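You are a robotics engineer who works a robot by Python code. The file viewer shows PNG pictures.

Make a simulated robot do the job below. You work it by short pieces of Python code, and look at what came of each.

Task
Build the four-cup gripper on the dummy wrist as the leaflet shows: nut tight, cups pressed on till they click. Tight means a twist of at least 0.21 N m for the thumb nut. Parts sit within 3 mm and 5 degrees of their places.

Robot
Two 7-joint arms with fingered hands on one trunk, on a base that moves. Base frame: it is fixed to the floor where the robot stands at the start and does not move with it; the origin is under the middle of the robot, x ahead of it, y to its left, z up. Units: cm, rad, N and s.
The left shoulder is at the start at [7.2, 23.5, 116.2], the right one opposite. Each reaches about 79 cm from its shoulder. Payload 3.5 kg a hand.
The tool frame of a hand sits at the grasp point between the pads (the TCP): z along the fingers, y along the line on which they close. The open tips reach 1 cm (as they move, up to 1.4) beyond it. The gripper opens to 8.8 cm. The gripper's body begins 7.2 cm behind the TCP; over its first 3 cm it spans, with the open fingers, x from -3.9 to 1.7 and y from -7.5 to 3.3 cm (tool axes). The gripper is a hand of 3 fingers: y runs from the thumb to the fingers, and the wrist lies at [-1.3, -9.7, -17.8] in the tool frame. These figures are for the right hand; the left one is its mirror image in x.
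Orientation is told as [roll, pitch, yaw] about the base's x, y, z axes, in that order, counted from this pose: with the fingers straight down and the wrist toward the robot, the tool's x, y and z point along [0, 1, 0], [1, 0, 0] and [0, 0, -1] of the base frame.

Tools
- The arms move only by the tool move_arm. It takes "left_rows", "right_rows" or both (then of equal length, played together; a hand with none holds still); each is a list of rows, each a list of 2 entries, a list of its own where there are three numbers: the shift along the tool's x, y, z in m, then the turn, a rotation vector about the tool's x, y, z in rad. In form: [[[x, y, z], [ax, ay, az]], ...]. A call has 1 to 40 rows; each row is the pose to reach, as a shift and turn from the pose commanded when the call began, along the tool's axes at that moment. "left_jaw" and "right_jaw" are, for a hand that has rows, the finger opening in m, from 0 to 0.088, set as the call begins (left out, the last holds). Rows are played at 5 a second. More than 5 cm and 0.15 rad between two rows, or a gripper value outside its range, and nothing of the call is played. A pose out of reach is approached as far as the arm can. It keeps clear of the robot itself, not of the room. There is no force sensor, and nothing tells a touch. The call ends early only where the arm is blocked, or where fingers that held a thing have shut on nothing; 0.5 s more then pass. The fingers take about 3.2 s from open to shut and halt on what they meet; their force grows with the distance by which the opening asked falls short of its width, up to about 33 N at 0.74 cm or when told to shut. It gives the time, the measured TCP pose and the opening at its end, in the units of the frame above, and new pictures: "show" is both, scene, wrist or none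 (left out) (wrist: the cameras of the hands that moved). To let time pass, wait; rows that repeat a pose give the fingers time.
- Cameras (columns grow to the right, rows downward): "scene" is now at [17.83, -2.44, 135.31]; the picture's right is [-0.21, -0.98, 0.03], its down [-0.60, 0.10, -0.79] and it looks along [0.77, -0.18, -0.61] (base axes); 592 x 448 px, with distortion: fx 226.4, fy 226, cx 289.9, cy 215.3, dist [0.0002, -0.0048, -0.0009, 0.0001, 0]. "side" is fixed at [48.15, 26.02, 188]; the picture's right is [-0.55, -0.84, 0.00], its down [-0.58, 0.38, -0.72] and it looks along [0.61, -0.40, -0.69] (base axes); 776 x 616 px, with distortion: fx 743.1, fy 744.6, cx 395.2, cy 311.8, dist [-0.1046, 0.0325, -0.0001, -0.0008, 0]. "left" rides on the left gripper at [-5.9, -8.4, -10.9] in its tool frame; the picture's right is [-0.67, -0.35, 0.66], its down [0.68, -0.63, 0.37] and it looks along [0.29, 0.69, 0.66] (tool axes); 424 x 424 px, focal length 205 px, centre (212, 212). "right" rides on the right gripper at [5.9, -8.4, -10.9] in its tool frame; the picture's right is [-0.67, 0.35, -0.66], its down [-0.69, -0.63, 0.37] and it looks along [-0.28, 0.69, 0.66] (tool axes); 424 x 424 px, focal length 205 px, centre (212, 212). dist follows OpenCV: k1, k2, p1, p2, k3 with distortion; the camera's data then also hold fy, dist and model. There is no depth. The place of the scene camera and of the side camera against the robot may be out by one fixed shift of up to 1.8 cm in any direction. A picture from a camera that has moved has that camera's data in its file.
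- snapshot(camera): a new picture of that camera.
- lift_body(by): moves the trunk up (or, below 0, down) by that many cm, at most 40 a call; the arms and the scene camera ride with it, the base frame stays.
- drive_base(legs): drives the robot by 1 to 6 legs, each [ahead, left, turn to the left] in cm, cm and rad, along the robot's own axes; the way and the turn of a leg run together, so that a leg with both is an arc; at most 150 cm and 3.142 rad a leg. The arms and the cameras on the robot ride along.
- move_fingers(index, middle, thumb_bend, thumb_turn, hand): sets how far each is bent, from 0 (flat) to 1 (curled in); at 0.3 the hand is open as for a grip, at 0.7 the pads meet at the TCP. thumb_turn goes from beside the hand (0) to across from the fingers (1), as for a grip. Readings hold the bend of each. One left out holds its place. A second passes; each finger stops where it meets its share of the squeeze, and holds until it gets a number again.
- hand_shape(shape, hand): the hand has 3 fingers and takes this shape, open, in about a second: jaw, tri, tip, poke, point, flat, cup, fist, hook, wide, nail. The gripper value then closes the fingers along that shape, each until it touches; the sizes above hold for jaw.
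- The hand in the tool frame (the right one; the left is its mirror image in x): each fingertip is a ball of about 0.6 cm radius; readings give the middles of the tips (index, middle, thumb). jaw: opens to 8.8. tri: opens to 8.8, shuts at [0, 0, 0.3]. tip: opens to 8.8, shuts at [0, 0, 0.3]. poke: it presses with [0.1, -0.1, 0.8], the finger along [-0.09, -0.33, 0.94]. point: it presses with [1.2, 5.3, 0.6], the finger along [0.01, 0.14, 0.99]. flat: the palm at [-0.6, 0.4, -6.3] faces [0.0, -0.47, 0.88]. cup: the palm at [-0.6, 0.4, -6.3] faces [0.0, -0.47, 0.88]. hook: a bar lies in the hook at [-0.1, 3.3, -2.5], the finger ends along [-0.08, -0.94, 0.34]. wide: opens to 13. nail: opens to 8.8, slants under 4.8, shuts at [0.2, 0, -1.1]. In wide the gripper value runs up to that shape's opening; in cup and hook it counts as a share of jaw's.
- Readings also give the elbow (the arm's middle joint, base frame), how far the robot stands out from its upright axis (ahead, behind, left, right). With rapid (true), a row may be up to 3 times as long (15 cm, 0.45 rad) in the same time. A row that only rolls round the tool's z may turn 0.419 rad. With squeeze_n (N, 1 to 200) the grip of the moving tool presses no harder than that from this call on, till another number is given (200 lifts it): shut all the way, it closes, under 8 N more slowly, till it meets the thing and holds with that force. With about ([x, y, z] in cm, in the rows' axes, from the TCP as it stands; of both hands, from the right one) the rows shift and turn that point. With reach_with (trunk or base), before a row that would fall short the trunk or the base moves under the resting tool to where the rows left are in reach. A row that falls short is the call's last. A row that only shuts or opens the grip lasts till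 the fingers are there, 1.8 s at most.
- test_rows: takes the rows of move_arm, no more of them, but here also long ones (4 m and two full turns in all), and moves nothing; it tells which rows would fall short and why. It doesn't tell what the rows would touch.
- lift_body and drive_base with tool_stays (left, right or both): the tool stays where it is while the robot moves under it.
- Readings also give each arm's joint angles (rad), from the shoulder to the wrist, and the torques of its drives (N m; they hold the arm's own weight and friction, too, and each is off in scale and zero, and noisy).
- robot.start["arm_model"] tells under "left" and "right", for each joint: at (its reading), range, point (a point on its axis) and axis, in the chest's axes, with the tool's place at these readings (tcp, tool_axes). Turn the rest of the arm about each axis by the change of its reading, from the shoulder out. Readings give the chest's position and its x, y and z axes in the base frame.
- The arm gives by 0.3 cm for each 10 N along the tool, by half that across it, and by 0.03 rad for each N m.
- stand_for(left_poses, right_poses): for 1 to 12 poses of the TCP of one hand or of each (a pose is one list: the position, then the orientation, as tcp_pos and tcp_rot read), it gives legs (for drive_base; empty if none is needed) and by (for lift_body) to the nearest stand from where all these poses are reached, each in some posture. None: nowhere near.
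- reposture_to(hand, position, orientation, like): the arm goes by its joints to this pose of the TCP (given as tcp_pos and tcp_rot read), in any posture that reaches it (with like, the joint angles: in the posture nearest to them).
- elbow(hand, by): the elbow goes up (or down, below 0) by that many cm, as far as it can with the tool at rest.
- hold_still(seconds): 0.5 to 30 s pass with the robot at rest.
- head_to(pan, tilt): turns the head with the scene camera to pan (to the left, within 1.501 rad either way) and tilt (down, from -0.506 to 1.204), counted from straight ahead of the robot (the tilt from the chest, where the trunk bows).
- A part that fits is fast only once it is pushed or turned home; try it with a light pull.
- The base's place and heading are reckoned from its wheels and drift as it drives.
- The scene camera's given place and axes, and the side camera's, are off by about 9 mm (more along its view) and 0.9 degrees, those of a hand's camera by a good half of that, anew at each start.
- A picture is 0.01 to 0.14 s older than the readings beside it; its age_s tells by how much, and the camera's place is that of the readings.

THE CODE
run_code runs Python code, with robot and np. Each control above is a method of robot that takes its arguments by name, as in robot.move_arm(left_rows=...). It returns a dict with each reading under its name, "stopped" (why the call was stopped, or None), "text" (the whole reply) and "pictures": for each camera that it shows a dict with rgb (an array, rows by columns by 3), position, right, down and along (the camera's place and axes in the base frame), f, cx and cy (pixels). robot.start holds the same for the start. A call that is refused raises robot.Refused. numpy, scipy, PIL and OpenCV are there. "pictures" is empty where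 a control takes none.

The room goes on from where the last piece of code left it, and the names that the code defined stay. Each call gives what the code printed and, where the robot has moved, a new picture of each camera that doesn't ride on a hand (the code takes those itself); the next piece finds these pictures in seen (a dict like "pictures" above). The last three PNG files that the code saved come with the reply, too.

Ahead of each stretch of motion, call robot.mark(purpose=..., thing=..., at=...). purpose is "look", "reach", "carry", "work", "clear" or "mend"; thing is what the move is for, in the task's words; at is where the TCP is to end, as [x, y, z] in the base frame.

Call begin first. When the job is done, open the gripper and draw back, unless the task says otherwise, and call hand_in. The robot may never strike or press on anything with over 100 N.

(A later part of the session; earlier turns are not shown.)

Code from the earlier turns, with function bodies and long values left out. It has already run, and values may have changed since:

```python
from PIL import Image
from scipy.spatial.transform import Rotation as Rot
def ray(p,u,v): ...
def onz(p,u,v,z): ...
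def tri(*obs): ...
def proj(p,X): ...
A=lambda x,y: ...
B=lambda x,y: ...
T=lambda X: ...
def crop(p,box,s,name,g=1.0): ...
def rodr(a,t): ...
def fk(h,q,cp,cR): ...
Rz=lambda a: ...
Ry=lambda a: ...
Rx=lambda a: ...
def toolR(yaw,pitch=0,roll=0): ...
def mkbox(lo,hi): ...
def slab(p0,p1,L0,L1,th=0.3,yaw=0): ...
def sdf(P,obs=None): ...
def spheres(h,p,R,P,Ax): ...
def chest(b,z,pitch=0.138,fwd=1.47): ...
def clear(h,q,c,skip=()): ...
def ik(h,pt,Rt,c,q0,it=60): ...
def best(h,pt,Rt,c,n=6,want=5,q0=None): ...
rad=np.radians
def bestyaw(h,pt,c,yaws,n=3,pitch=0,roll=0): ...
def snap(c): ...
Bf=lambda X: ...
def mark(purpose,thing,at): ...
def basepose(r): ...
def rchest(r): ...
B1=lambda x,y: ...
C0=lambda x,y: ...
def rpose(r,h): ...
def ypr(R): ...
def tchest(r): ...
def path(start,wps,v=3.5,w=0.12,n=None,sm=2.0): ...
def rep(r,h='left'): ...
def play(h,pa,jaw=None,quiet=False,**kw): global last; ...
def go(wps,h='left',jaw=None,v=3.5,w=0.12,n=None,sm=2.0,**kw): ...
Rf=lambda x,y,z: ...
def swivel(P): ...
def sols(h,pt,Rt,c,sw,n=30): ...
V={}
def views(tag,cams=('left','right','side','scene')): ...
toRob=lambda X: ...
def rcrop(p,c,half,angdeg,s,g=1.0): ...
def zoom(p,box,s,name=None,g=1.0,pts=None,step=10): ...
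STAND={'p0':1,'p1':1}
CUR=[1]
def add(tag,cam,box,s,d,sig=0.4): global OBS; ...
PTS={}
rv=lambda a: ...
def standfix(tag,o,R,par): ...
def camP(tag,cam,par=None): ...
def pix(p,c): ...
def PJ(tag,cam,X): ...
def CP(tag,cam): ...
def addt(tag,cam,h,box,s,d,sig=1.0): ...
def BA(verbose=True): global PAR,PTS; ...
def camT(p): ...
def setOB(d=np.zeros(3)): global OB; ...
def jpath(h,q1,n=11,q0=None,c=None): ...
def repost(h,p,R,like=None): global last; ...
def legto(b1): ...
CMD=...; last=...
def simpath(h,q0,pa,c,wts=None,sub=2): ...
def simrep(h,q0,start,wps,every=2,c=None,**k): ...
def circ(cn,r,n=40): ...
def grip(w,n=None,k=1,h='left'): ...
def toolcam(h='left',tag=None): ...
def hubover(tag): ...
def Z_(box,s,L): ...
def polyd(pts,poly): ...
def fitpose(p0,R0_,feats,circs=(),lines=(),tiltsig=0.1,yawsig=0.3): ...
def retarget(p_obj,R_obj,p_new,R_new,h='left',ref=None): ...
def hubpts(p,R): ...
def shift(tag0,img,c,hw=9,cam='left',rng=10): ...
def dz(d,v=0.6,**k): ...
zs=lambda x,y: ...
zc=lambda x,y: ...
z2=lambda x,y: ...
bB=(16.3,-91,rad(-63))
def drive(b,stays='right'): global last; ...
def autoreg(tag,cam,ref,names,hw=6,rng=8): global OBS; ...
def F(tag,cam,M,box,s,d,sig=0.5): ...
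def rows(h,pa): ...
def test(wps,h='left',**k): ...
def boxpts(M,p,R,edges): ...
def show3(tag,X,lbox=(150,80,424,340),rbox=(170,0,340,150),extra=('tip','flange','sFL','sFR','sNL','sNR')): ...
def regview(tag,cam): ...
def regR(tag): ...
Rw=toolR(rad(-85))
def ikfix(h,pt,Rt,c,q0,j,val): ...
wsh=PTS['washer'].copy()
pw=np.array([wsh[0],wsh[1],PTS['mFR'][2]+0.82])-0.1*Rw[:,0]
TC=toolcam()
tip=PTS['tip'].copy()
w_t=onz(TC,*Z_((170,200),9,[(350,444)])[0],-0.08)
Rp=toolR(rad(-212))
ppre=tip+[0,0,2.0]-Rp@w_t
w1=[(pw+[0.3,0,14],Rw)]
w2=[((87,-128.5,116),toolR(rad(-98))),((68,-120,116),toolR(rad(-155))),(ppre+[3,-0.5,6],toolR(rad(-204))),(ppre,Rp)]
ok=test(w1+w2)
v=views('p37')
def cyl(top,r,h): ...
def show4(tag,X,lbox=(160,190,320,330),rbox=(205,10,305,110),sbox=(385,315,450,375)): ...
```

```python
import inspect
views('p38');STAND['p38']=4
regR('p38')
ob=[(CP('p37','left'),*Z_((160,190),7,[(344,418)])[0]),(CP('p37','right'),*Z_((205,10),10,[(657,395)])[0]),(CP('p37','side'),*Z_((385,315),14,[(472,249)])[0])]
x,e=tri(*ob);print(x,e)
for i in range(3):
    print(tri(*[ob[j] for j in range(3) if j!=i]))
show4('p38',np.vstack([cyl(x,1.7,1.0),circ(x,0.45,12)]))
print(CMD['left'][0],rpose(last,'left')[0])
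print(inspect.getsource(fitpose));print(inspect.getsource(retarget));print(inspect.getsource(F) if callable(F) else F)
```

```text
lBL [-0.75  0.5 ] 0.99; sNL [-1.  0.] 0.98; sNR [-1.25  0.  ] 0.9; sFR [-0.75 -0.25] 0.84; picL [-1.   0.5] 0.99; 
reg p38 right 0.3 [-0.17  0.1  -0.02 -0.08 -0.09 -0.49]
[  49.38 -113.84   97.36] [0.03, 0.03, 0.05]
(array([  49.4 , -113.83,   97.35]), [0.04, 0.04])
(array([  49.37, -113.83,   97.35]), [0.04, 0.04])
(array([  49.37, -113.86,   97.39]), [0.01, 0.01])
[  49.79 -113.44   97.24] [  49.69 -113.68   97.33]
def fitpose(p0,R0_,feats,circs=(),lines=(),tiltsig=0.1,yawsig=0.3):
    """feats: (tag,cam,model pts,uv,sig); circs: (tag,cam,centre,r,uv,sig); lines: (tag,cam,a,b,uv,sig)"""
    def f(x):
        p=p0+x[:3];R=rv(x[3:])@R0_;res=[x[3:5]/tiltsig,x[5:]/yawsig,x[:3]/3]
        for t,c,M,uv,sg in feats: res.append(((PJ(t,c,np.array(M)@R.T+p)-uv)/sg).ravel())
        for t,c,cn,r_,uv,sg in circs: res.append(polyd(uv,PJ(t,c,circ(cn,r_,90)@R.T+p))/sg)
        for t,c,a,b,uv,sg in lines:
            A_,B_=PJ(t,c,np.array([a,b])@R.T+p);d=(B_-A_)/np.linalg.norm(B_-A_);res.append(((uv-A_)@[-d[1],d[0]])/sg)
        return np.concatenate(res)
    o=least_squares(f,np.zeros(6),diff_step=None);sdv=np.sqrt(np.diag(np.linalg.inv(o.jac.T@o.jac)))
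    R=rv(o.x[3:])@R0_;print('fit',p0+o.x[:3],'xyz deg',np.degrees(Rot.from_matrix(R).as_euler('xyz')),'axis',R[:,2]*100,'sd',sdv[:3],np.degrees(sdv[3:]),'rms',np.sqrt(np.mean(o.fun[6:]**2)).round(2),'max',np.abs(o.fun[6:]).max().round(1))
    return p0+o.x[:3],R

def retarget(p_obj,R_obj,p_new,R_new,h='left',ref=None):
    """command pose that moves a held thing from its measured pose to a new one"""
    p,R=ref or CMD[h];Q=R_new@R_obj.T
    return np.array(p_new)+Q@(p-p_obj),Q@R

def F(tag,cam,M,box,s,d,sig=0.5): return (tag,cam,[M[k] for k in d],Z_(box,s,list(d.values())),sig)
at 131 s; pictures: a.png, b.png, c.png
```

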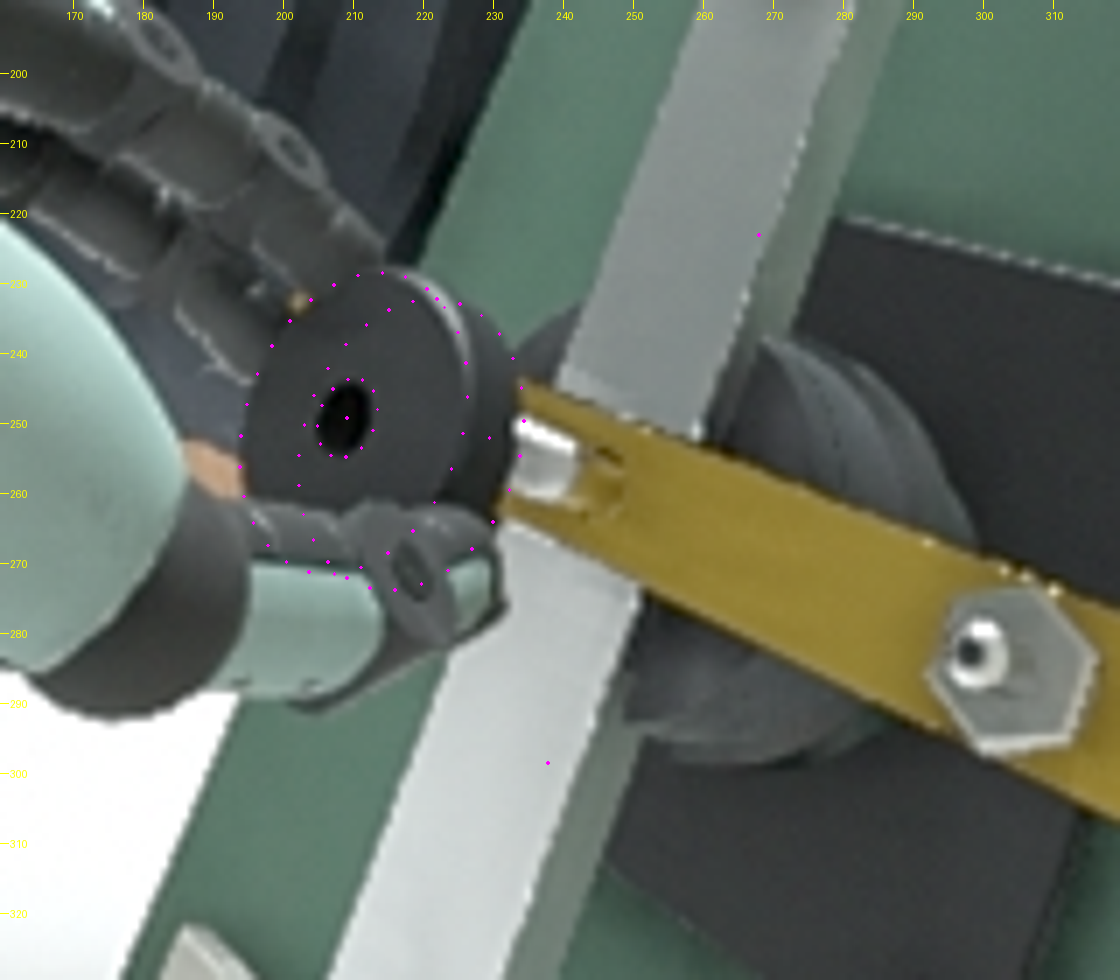

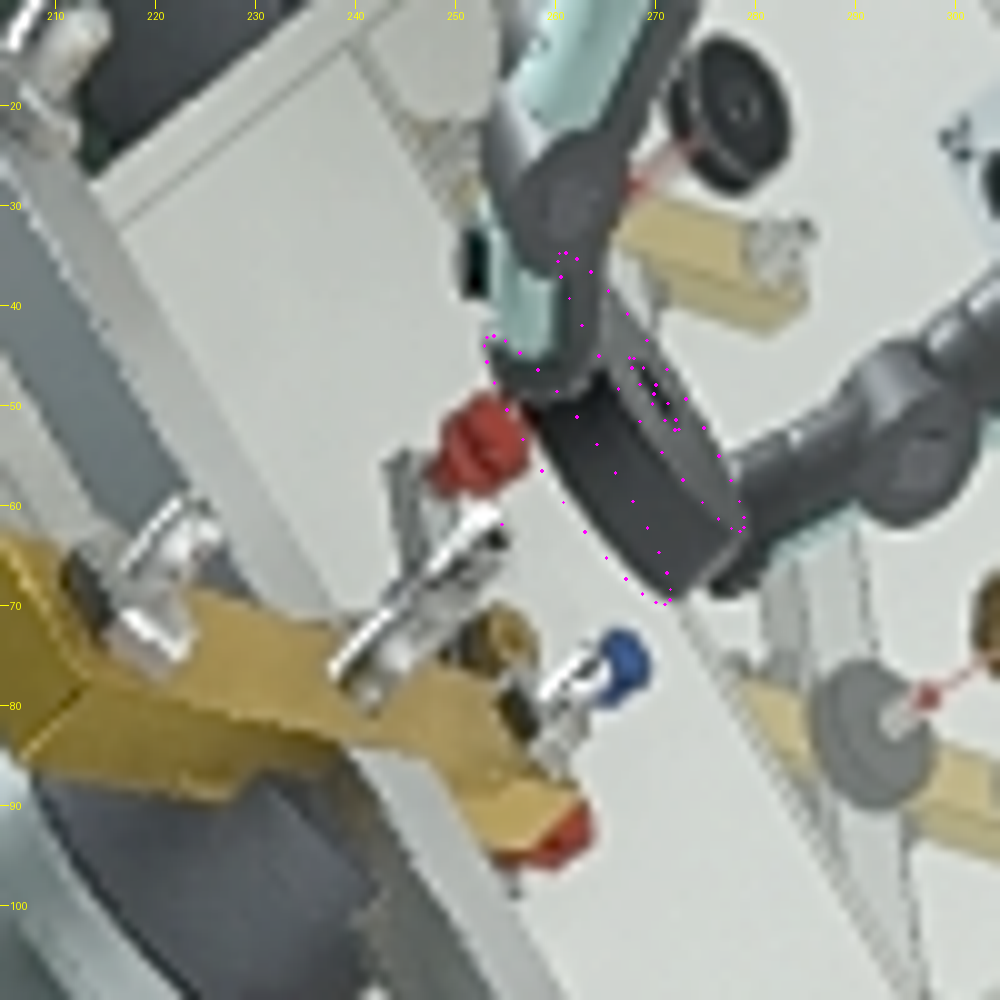

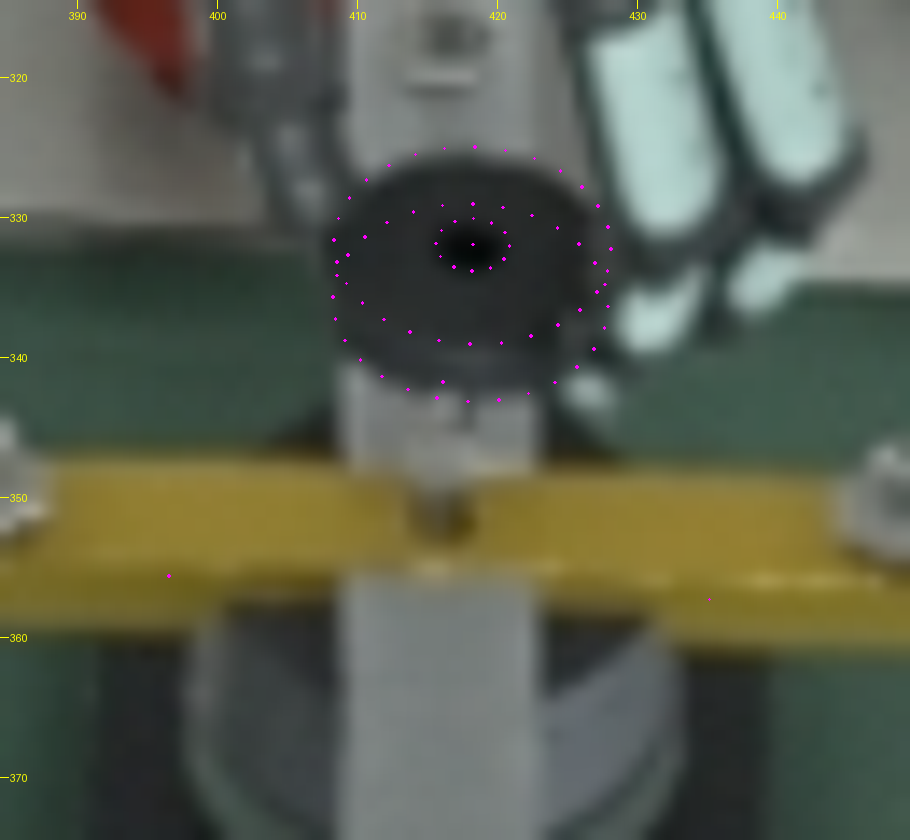

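```python
tgt=CMD['left'][0]+[0.30,0.39,-3.42]
mark('carry','washer',tgt)
dz(np.array([0.30,0.39,-0.7]),v=0.45)
views('p39');STAND['p39']=4;regR('p39')
x1=x+[0.30,0.39,-0.7]
show4('p39',np.vstack([cyl(x1,1.7,1.0),circ(x1,0.45,12)]))
print(shift('p38',V['p39']['left'],(209,249)))
```

```text
left t 131.5 stop None pos [  49.97 -113.22   96.69] ypr [148.41  -0.23   0.17] err [-0.12 -0.17  0.15] open 3.05 bend [0.58, 0.58, 0.55, 1.0]
   q [ 1.23  1.66 -1.89  2.38 -1.44  1.02  1.07] elbow [  72.44 -103.48  133.03] chestz 127.42 clear (8.2, 'leaf', 0) tq [5.37, 4.76, 3.06, 1.9, 0.28, 0.18, 0.09]
lBL [-0.75  0.5 ] 0.99; sNL [-1.  0.] 0.96; sNR [-1.25  0.  ] 0.88; sFR [-0.75 -0.25] 0.84; picL [-1.   0.5] 0.99; 
reg p39 right 0.2 [-0.26  0.15  0.03 -0.15 -0.08 -0.41]
(array([0. , 0.5]), 0.96)
at 132 s; pictures: scene, side, a.png, b.png, c.png
```

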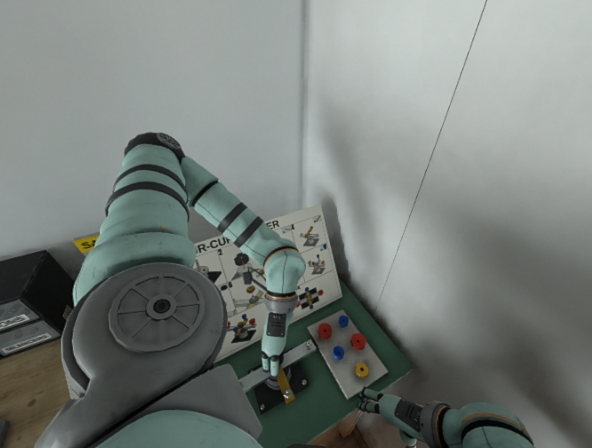

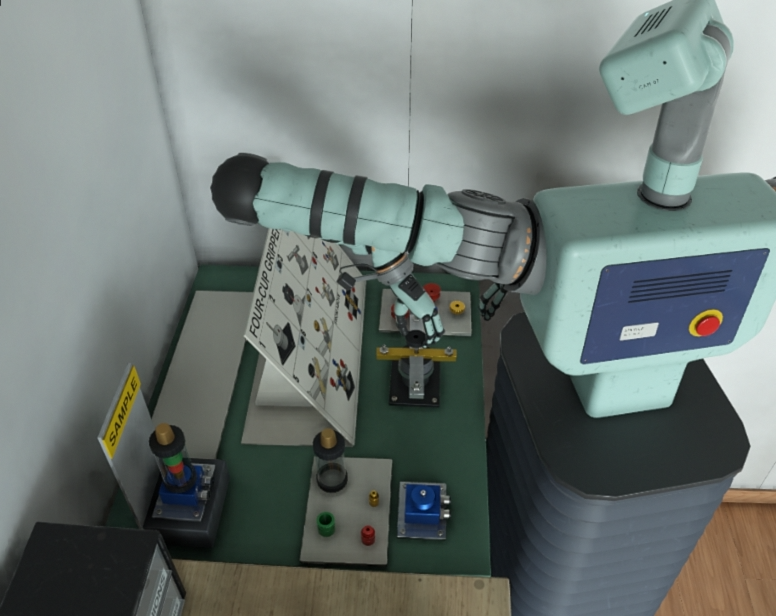

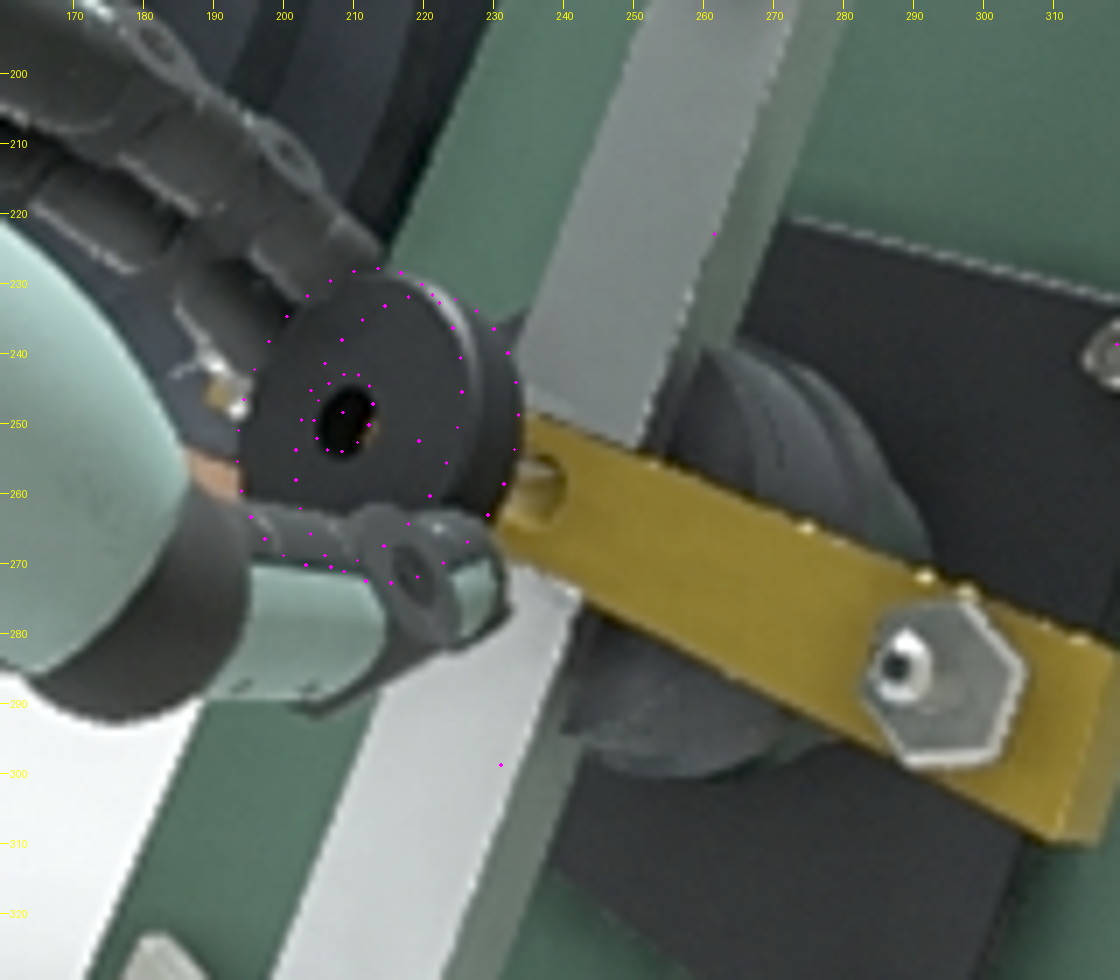

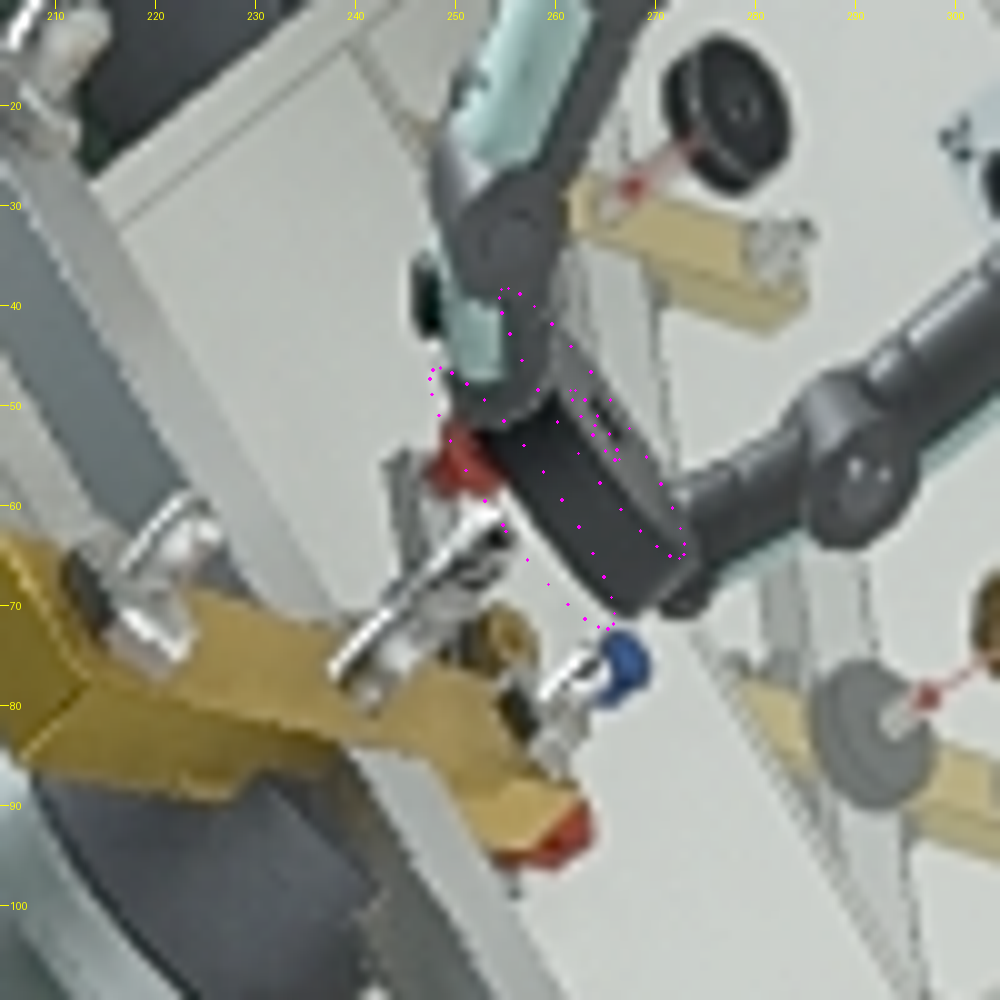

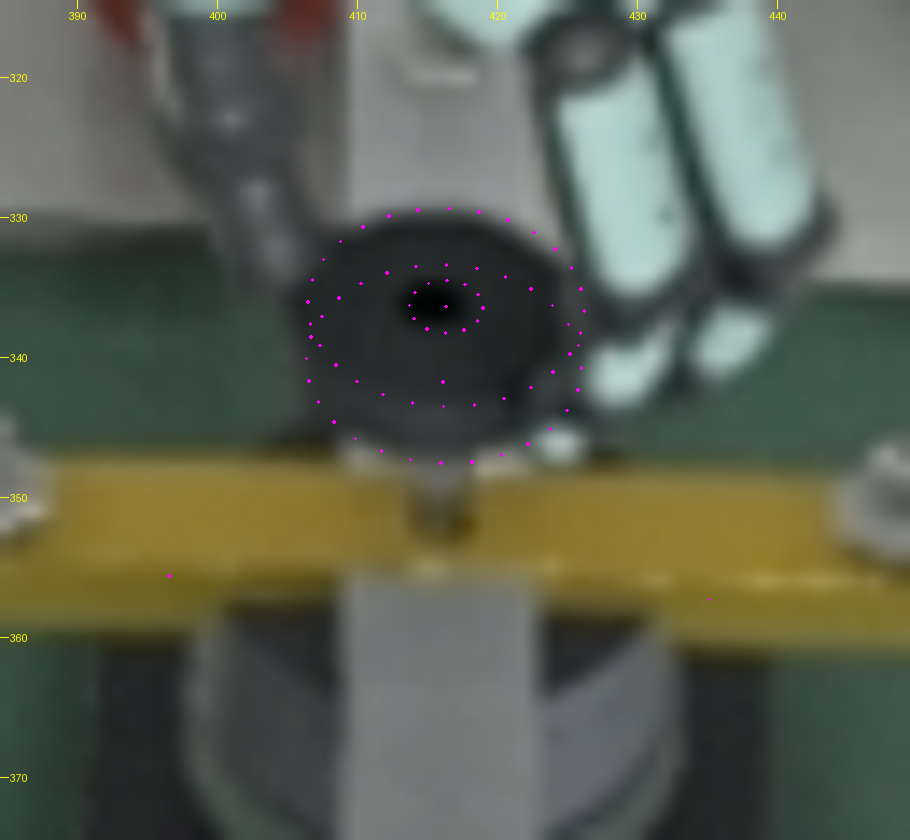

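```python
def tri3(tag,l=None,r=None,s=None,lbox=(160,190),rbox=(205,10),sbox=(385,315),sc=(7,10,14)):
    ob=[(CP(tag,c),*Z_(b,k,[p])[0]) for c,b,k,p in zip(('left','right','side'),(lbox,rbox,sbox),sc,(l,r,s)) if p is not None]
    x,e=tri(*ob);print(x,e);return x
xw=tri3('p39',(346,422),(607,418),(434,302))
print(PTS['tip'])
```

```text
[  49.84 -113.47   96.75] [0.06, 0.05, 0.02]
[  49.68 -113.45   95.32]
at 132 s; pictures: none, as the robot has not moved
```

```python
p=CMD['left'][0].copy()
go([(p+[-0.12,0.02,-0.3],None),(p+[-0.12,0.02,-1.3],None)],v=0.35,sm=0.5)
im=snap('left');print(shift('p39',im,(209,249)))
views('p40');STAND['p40']=4;regR('p40')
x1=xw+[-0.12,0.02,-1.3]
show4('p40',np.vstack([cyl(x1,1.7,1.0),circ(x1,0.45,12)]))
```

```text
left t 133.0 stop None pos [  49.87 -113.3    95.49] ypr [148.18   0.06   0.06] err [-0.11 -0.27  0.25] open 3.07 bend [0.58, 0.58, 0.55, 1.0]
   q [ 1.21  1.62 -1.9   2.36 -1.45  0.99  1.09] elbow [  72.72 -104.05  132.38] chestz 127.42 clear (7.7, 'leaf', 0) tq [6.04, 4.39, 3.02, 1.81, 0.16, 0.1, 0.1]
(array([-4.5 , -1.25]), 0.38)
lBL [-0.75  0.5 ] 0.99; sNL [-1.  0.] 0.96; sNR [-1.25  0.  ] 0.88; sFR [-0.75 -0.5 ] 0.82; picL [-1.    0.25] 0.99; 
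reg p40 right 0.3 [-0.28  0.3  -0.1  -0.24 -0.18 -0.22]
at 133 s; pictures: scene, side, a.png, b.png, c.png
```

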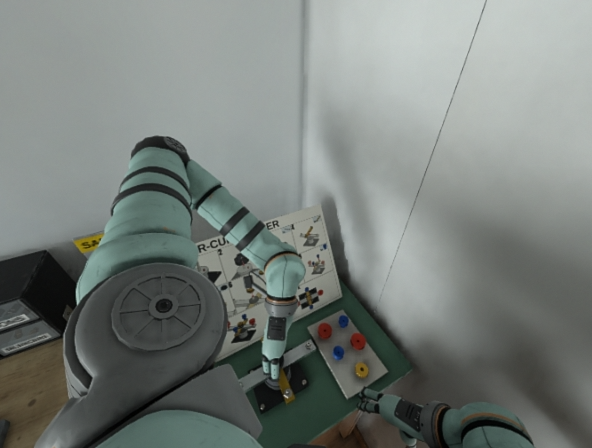

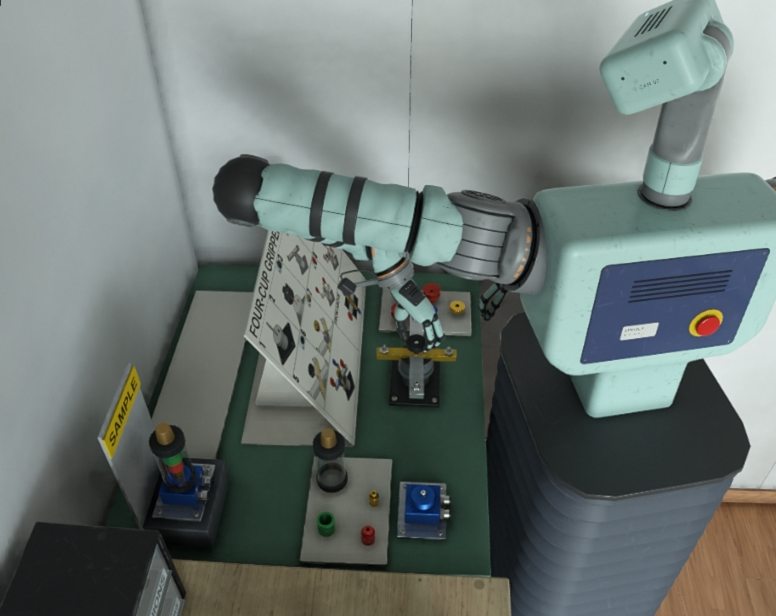

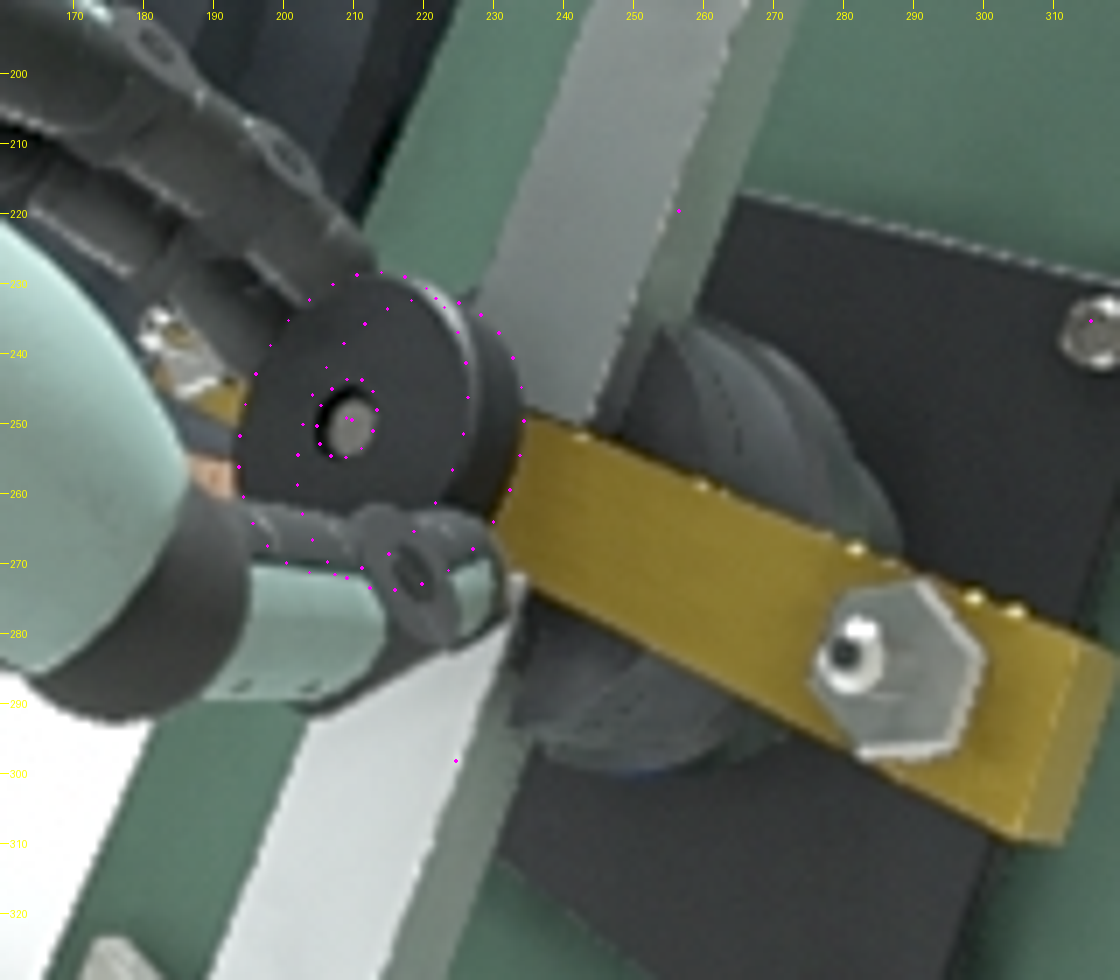

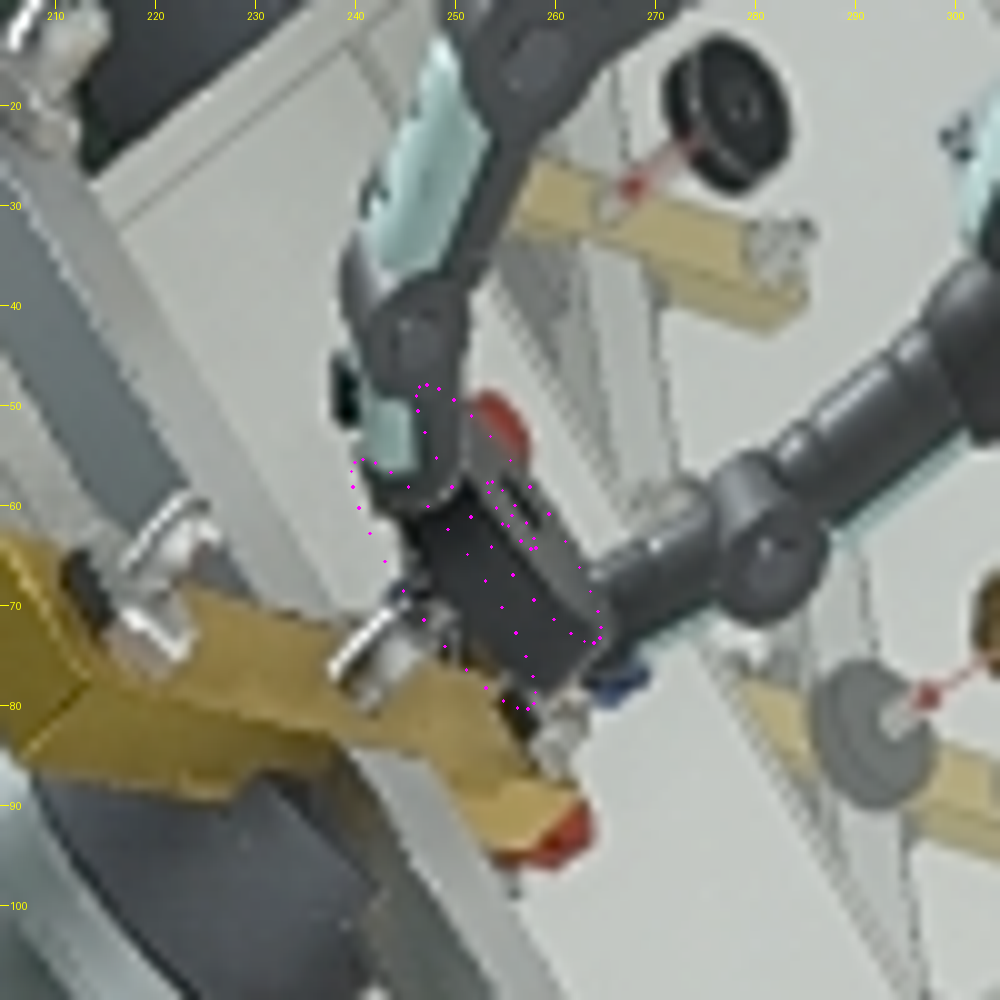

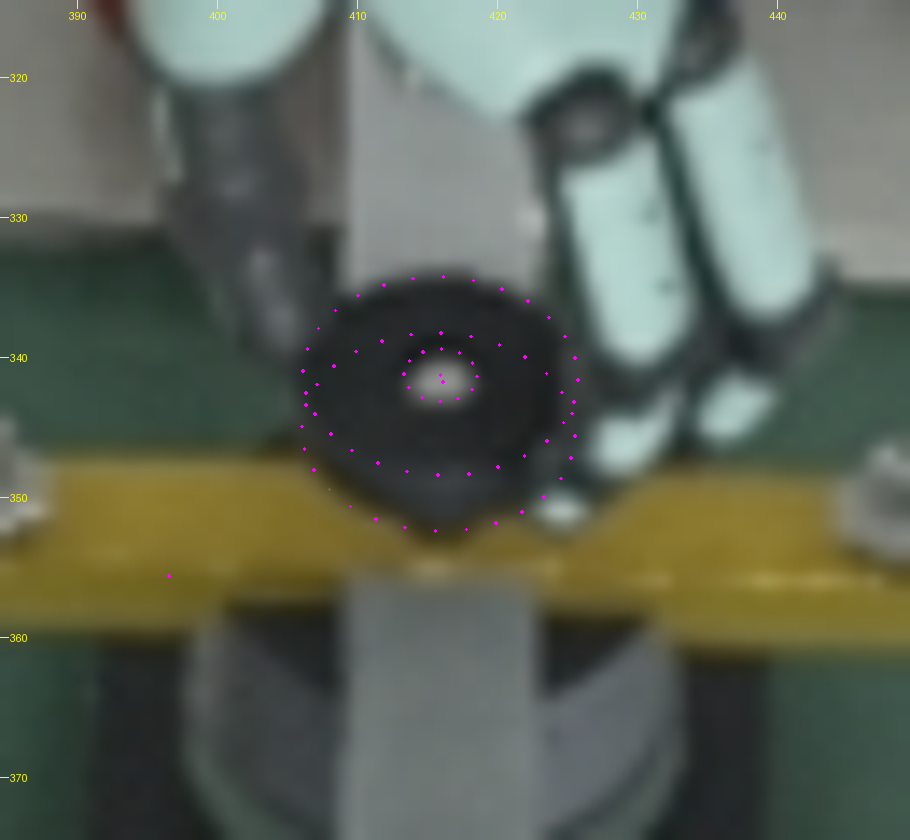

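```python
dz(-1.65,v=0.5)
views('p41');STAND['p41']=4;regR('p41')
x1=np.r_[PTS['tip'][:2],93.9]
show4('p41',np.vstack([cyl(x1,1.7,1.0),circ(x1,0.45,12)]))
```

```text
left t 134.1 stop None pos [  49.91 -113.38   93.93] ypr [148.18   0.17   0.06] err [-0.06 -0.35  0.34] open 3.07 bend [0.58, 0.58, 0.55, 1.0]
   q [ 1.17  1.58 -1.91  2.33 -1.46  0.94  1.1 ] elbow [  72.64 -104.9   131.46] chestz 127.42 clear (6.9, 'leaf', 0) tq [5.59, 5.49, 2.62, 1.8, 0.11, 0.24, 0.06]
lBL [-0.75  0.5 ] 0.98; sNL [-1.  0.] 0.97; sNR [-1.25  0.  ] 0.82; sFR [-0.5  -0.25] 0.83; picL [-1.    0.25] 0.99; 
reg p41 right 0.6 [-0.42  0.17 -0.45  0.18 -0.35  0.01]
at 134 s; pictures: scene, side, a.png, b.png, c.png
```

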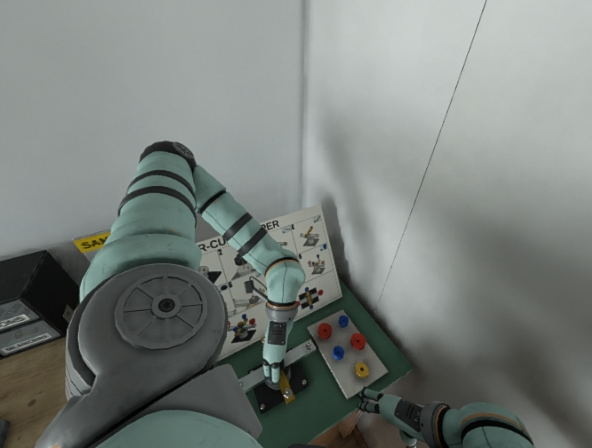

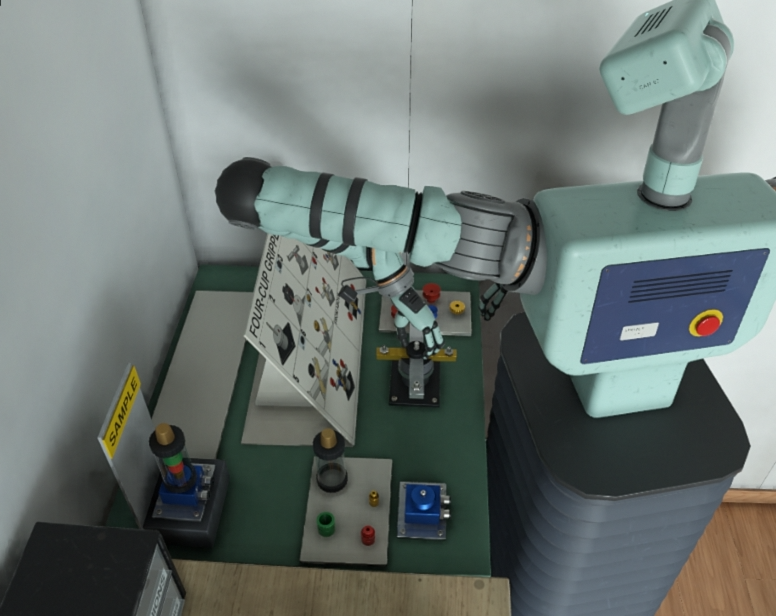

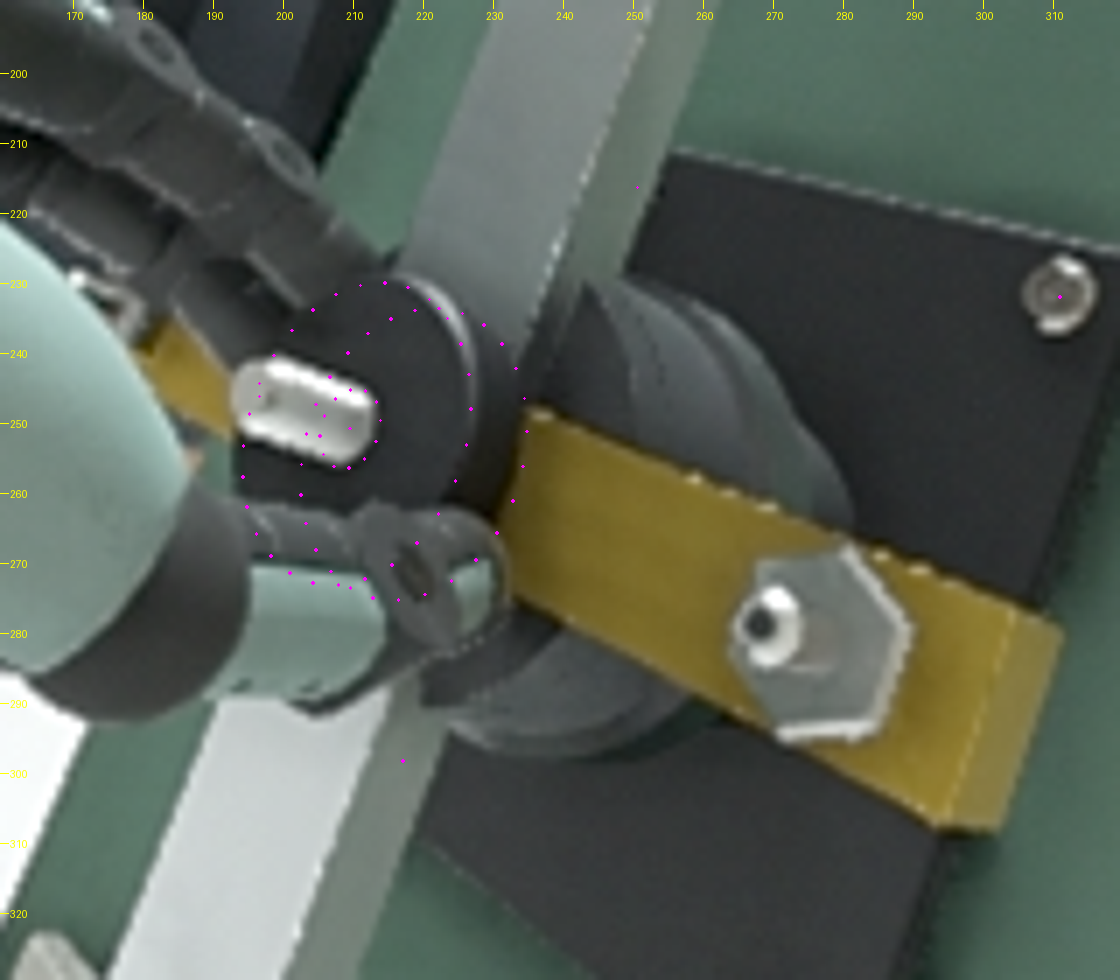

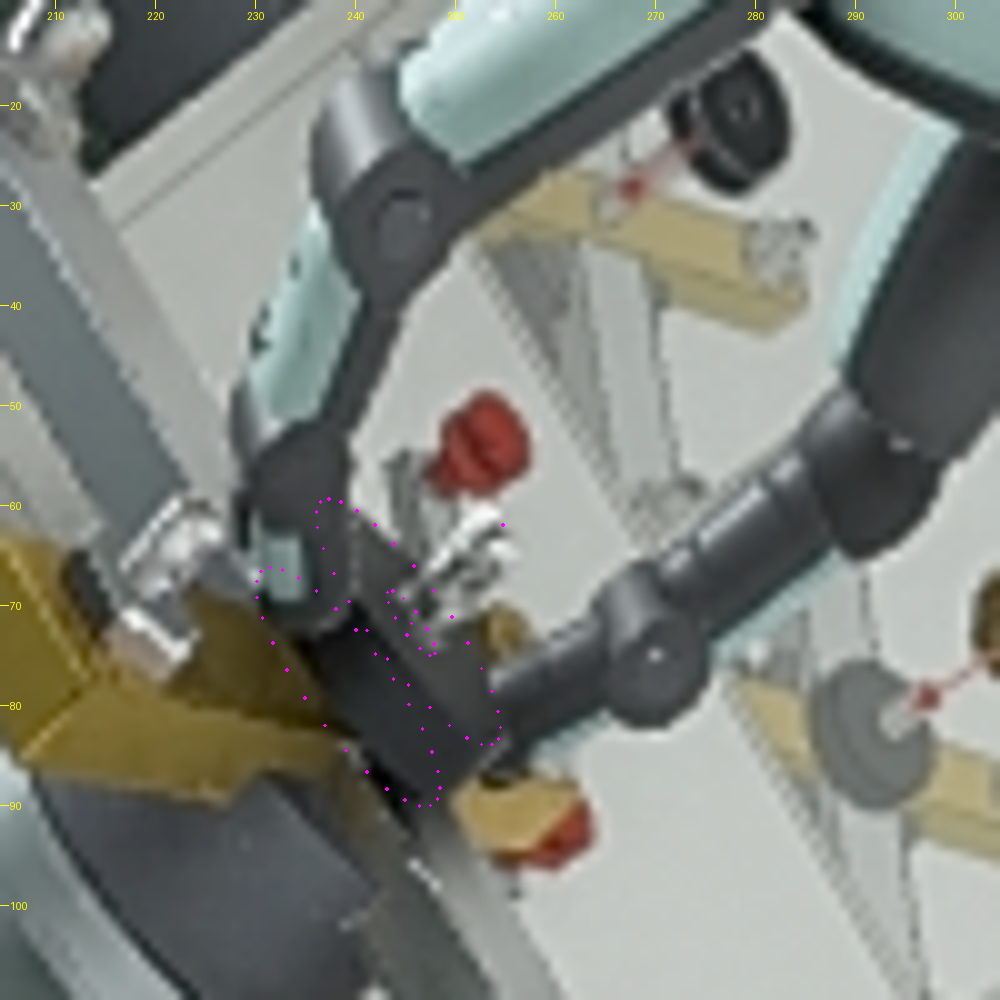

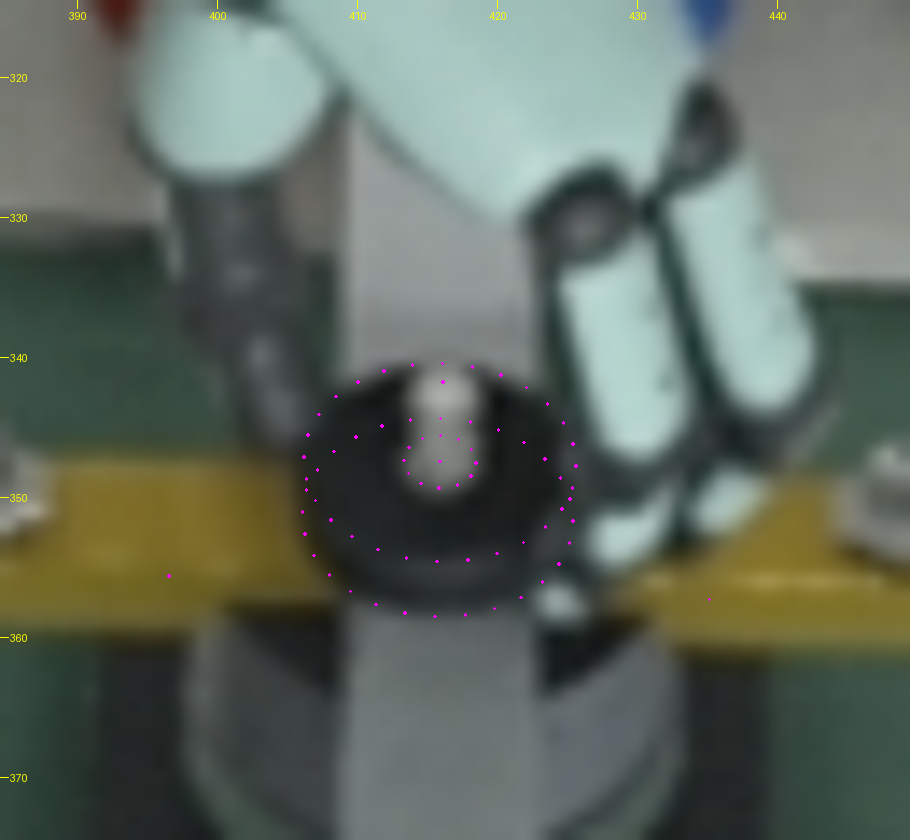

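```python
q0=np.array(last['left_joint angles']);bA_=basepose(last);print(bA_)
cA=tchest(last);print(cA[0],fk('left',q0,*cA)[2][:2])
ST=np.r_[PTS['tip'][:2],96.0]
def morph(q,c0,c1,p,R,n=12):
    from scipy.spatial.transform import Slerp
    S=Slerp([0,1],Rot.from_matrix([c0[1],c1[1]]))
    for t in np.linspace(0,1,n+1)[1:]:
        q=simpath('left',q,[(p,R)],(c0[0]*(1-t)+c1[0]*t,S(t).as_matrix()))[-1]
    return q
def sweep(c,qs,y0,y1,p=ST,every=30):
    ys=np.arange(y0,y1+np.sign(y1-y0),5*np.sign(y1-y0));Q=simpath('left',qs,[(p,toolR(rad(y))) for y in ys],c)
    for y,q in zip(ys,Q):
        if (y-y0)%every==0: print(y,q,fk('left',q,*c)[2][3],clear('left',q,c,('table',)))
    return Q[-1]
bA=(18.8,-102.4,rad(-77.8))
for nm,c in [('A+10',chest(bA,137.3,0.034,-1.65)),('B',chest(bB,127.3,0.034,-1.65)),('B+8',chest(bB,135.3,0.034,-1.65))]:
    print(nm);q=simpath('left',q0,[(ST,toolR(rad(-210)))],cA)[-1];q=morph(q,cA,c,ST,toolR(rad(-210)))
    sweep(c,q,-210,-390);sweep(c,q,-210,90)
```

```text
(np.float64(18.794362161896682), np.float64(-102.42923630940273), np.float64(-1.357987649123776))
[  18.54 -100.4   127.42] [[  36.22 -100.31  127.36]
 [  42.85 -100.8   128.46]]
A+10
-210 [ 1.01  1.38 -1.93  2.12 -1.45  0.77  1.1 ] [  72.06 -108.37  135.93] (8.0, 'leaf', 0)
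-240 [ 1.16  1.22 -2.03  2.1  -1.64  1.03  0.84] [  70.13 -113.7   135.47] (8.9, 'leaf', 0)
-270 [ 1.29  1.03 -2.16  2.13 -1.85  1.19  0.64] [  66.87 -119.18  135.46] (12.1, 'leaf', 0)
-300 [ 1.4   0.82 -2.3   2.19 -2.08  1.3   0.51] [  62.23 -124.16  135.58] (12.9, 'leaf', 7)
-330 [ 1.48  0.58 -2.46  2.28 -2.36  1.38  0.44] [  56.26 -128.11  135.31] (11.0, 'wall', 19)
-360 [ 1.52  0.31 -2.63  2.37 -2.69  1.49  0.41] [  49.06 -130.49  134.  ] (8.6, 'wall', 19)
-390 [ 1.51  0.   -2.86  2.43 -3.06  1.67  0.38] [  40.85 -130.49  131.01] (8.6, 'wall', 19)
-210 [ 1.01  1.38 -1.93  2.12 -1.45  0.77  1.1 ] [  72.06 -108.37  135.93] (8.0, 'leaf', 0)
-180 [ 0.87  1.51 -1.88  2.18 -1.3   0.4   1.44] [  72.89 -104.02  136.78] (9.6, 'leaf', 0)
-150 [ 1.13  1.48 -2.37  2.25 -1.11 -0.24  1.93] [  72.58 -106.22  138.71] (10.1, 'leaf', 18)
-120 [ 0.98  1.47 -2.33  2.36 -0.65 -0.75  2.05] [  72.78 -104.89  136.83] (11.9, 'leaf', 13)
-90 [ 0.73  1.4  -2.14  2.45 -0.26 -1.29  2.35] [  72.52 -103.76  132.77] (11.7, 'leaf', 21)
-60 [ 0.49  1.26 -1.84  2.49  0.2  -1.84  2.74] [  71.24 -102.37  127.25] (10.0, 'leaf', 20)
-30 [ 0.21  1.09 -1.42  2.47  0.73 -2.36  3.2 ] [ 68.4  -99.14 121.2 ] (5.9, 'leaf', 19)
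0 [-0.22  0.68 -0.79  2.38  1.17 -3.02  3.56] [ 58.47 -90.19 113.06] (9.1, 'cork', 19)
30 [-0.41  0.04 -0.34  2.26  0.97 -3.27  3.51] [ 40.24 -88.9  108.85] (11.9, 'leaf', 7)
60 [-0.31 -0.37 -0.    2.17  0.75 -3.3   3.59] [ 30.82 -95.89 109.64] (12.9, 'leaf', 7)
90 [-0.02 -0.62  0.47  2.11  0.58 -3.24  3.72] [  27.02 -104.05  111.86] (12.1, 'leaf', 0)
B
-210 [ 1.39  1.03 -1.75  1.72 -1.28  1.37  0.82] [ 66.55 -96.55 128.65] (8.0, 'leaf', 0)
-240 [ 1.5   0.88 -1.86  1.66 -1.43  1.61  0.38] [  63.97 -101.05  129.78] (8.9, 'leaf', 0)
-270 [ 1.61  0.76 -1.97  1.7  -1.6   1.7   0.03] [  61.1  -104.47  131.57] (12.1, 'leaf', 0)
-300 [ 1.72  0.66 -2.08  1.82 -1.79  1.69 -0.22] [  58.48 -106.65  133.7 ] (12.9, 'leaf', 7)
-330 [ 1.81  0.6  -2.18  1.99 -2.01  1.59 -0.38] [  56.4  -107.79  135.91] (11.9, 'leaf', 7)
-360 [ 1.9   0.57 -2.31  2.17 -2.32  1.46 -0.47] [  54.94 -108.16  138.  ] (11.4, 'leaf', 7)
-390 [ 1.97  0.56 -2.47  2.32 -2.74  1.33 -0.53] [  54.43 -107.86  139.66] (11.7, 'leaf', 7)
-210 [ 1.39  1.03 -1.75  1.72 -1.28  1.37  0.82] [ 66.55 -96.55 128.65] (8.0, 'leaf', 0)
-180 [ 1.29  1.19 -1.68  1.86 -1.19  1.01  1.33] [ 68.31 -91.71 128.5 ] (9.6, 'leaf', 0)
-150 [ 1.29  1.31 -1.75  2.04 -1.28  0.57  2.03] [ 69.02 -88.23 129.86] (9.9, 'leaf', 13)
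-120 [ 1.2   1.38 -1.7   2.23 -2.32  0.48  3.44] [ 69.31 -85.71 129.24] (10.8, 'leaf', 12)
-90 [ 0.94  1.33 -1.43  2.37 -2.95  1.02  4.06] [ 69.21 -84.55 124.89] (10.6, 'leaf', 21)
-60 [ 0.93  1.16 -1.42  2.42 -3.26  1.66  4.34] [ 68.32 -88.21 121.64] (9.6, 'leaf', 20)
-30 [ 1.03  0.97 -1.46  2.35 -3.39  2.23  4.54] [ 66.43 -93.96 120.26] (7.1, 'leaf', 19)
0 [ 1.11  0.83 -1.46  2.19 -3.36  2.62  4.74] [ 64.32 -98.22 120.02] (7.8, 'leaf', 19)
30 [ 1.11  0.76 -1.38  2.   -3.29  2.87  4.93] [ 62.97 -99.91 119.2 ] (8.5, 'leaf', 19)
60 [ 1.05  0.72 -1.24  1.82 -3.25  3.07  5.11] [ 62.43 -99.72 117.61] (8.1, 'leaf', 19)
90 [ 0.94  0.71 -1.04  1.69 -3.29  3.25  5.31] [ 62.29 -98.01 115.11] (6.9, 'leaf', 19)
B+8
-210 [ 1.25  0.9  -1.78  1.55 -1.29  1.28  0.75] [ 65.24 -98.2  131.56] (8.0, 'leaf', 0)
-240 [ 1.36  0.75 -1.91  1.49 -1.44  1.49  0.35] [  62.41 -102.67  132.56] (8.9, 'leaf', 0)
-270 [ 1.47  0.62 -2.04  1.52 -1.6   1.57  0.03] [  59.45 -106.07  134.1 ] (12.1, 'leaf', 0)
-300 [ 1.57  0.53 -2.16  1.64 -1.79  1.54 -0.18] [  56.77 -108.4   135.97] (12.9, 'leaf', 7)
-330 [ 1.66  0.45 -2.28  1.81 -2.03  1.45 -0.29] [  54.44 -109.94  137.93] (11.9, 'leaf', 7)
-360 [ 1.74  0.39 -2.42  1.99 -2.36  1.34 -0.32] [  52.4  -110.95  139.68] (11.4, 'leaf', 7)
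-390 [ 1.8   0.34 -2.59  2.13 -2.81  1.26 -0.32] [  50.98 -111.5   140.77] (11.7, 'leaf', 7)
-210 [ 1.25  0.9  -1.78  1.55 -1.29  1.28  0.75] [ 65.24 -98.2  131.56] (8.0, 'leaf', 0)
-180 [ 1.14  1.05 -1.7   1.69 -1.2   0.93  1.24] [ 67.34 -93.39 131.32] (9.6, 'leaf', 0)
-150 [ 1.13  1.17 -1.77  1.87 -1.25  0.45  1.93] [ 68.42 -90.32 132.64] (10.1, 'leaf', 18)
-120 [ 0.89  1.23 -1.55  2.05 -2.46  0.45  3.4 ] [ 68.69 -85.88 129.99] (11.1, 'leaf', 12)
-90 [ 0.57  1.15 -1.22  2.17 -3.08  0.98  3.91] [ 67.09 -82.42 124.26] (12.0, 'leaf', 21)
-60 [ 0.52  0.99 -1.17  2.22 -3.46  1.57  4.16] [ 65.01 -83.88 120.08] (12.6, 'leaf', 21)
-30 [ 0.6   0.83 -1.21  2.15 -3.71  2.16  4.31] [ 62.92 -88.31 117.8 ] (10.8, 'leaf', 19)
0 [ 0.74  0.71 -1.27  2.01 -3.79  2.65  4.46] [ 61.4  -93.51 118.12] (9.9, 'leaf', 19)
30 [ 0.82  0.63 -1.25  1.82 -3.75  2.98  4.64] [ 60.22 -96.78 118.9 ] (10.7, 'leaf', 19)
60 [ 0.83  0.6  -1.15  1.65 -3.71  3.21  4.82] [ 59.49 -97.69 118.75] (11.2, 'leaf', 19)
90 [ 0.77  0.58 -0.99  1.52 -3.72  3.4   4.99] [ 59.19 -96.79 117.69] (10.9, 'leaf', 19)
at 134 s; pictures: none, as the robot has not moved
```

```python
nut=np.array([41.78,-131.44,87.5])
for cam,hw,s,nm in [('right',36,12,'a.png'),('side',18,24,'b.png')]:
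    u,v_=PJ('p39',cam,nut[None])[0].astype(int);box=(u-hw,v_-hw,u+hw,v_+hw);print(cam,box)
    zoom(V['p39'][cam],box,s,nm,1.2,PJ('p39',cam,np.vstack([cyl(nut,1.35,0.9),circ(nut-[0,0,1.65],0.8,20)])))
Image.fromarray(V['p41']['right']['rgb']).resize((848,848)).save('c.png')
```

```text
right (np.int64(217), np.int64(204), np.int64(289), np.int64(276))
side (np.int64(438), np.int64(287), np.int64(474), np.int64(323))
at 134 s; pictures: a.png, b.png, c.png
```

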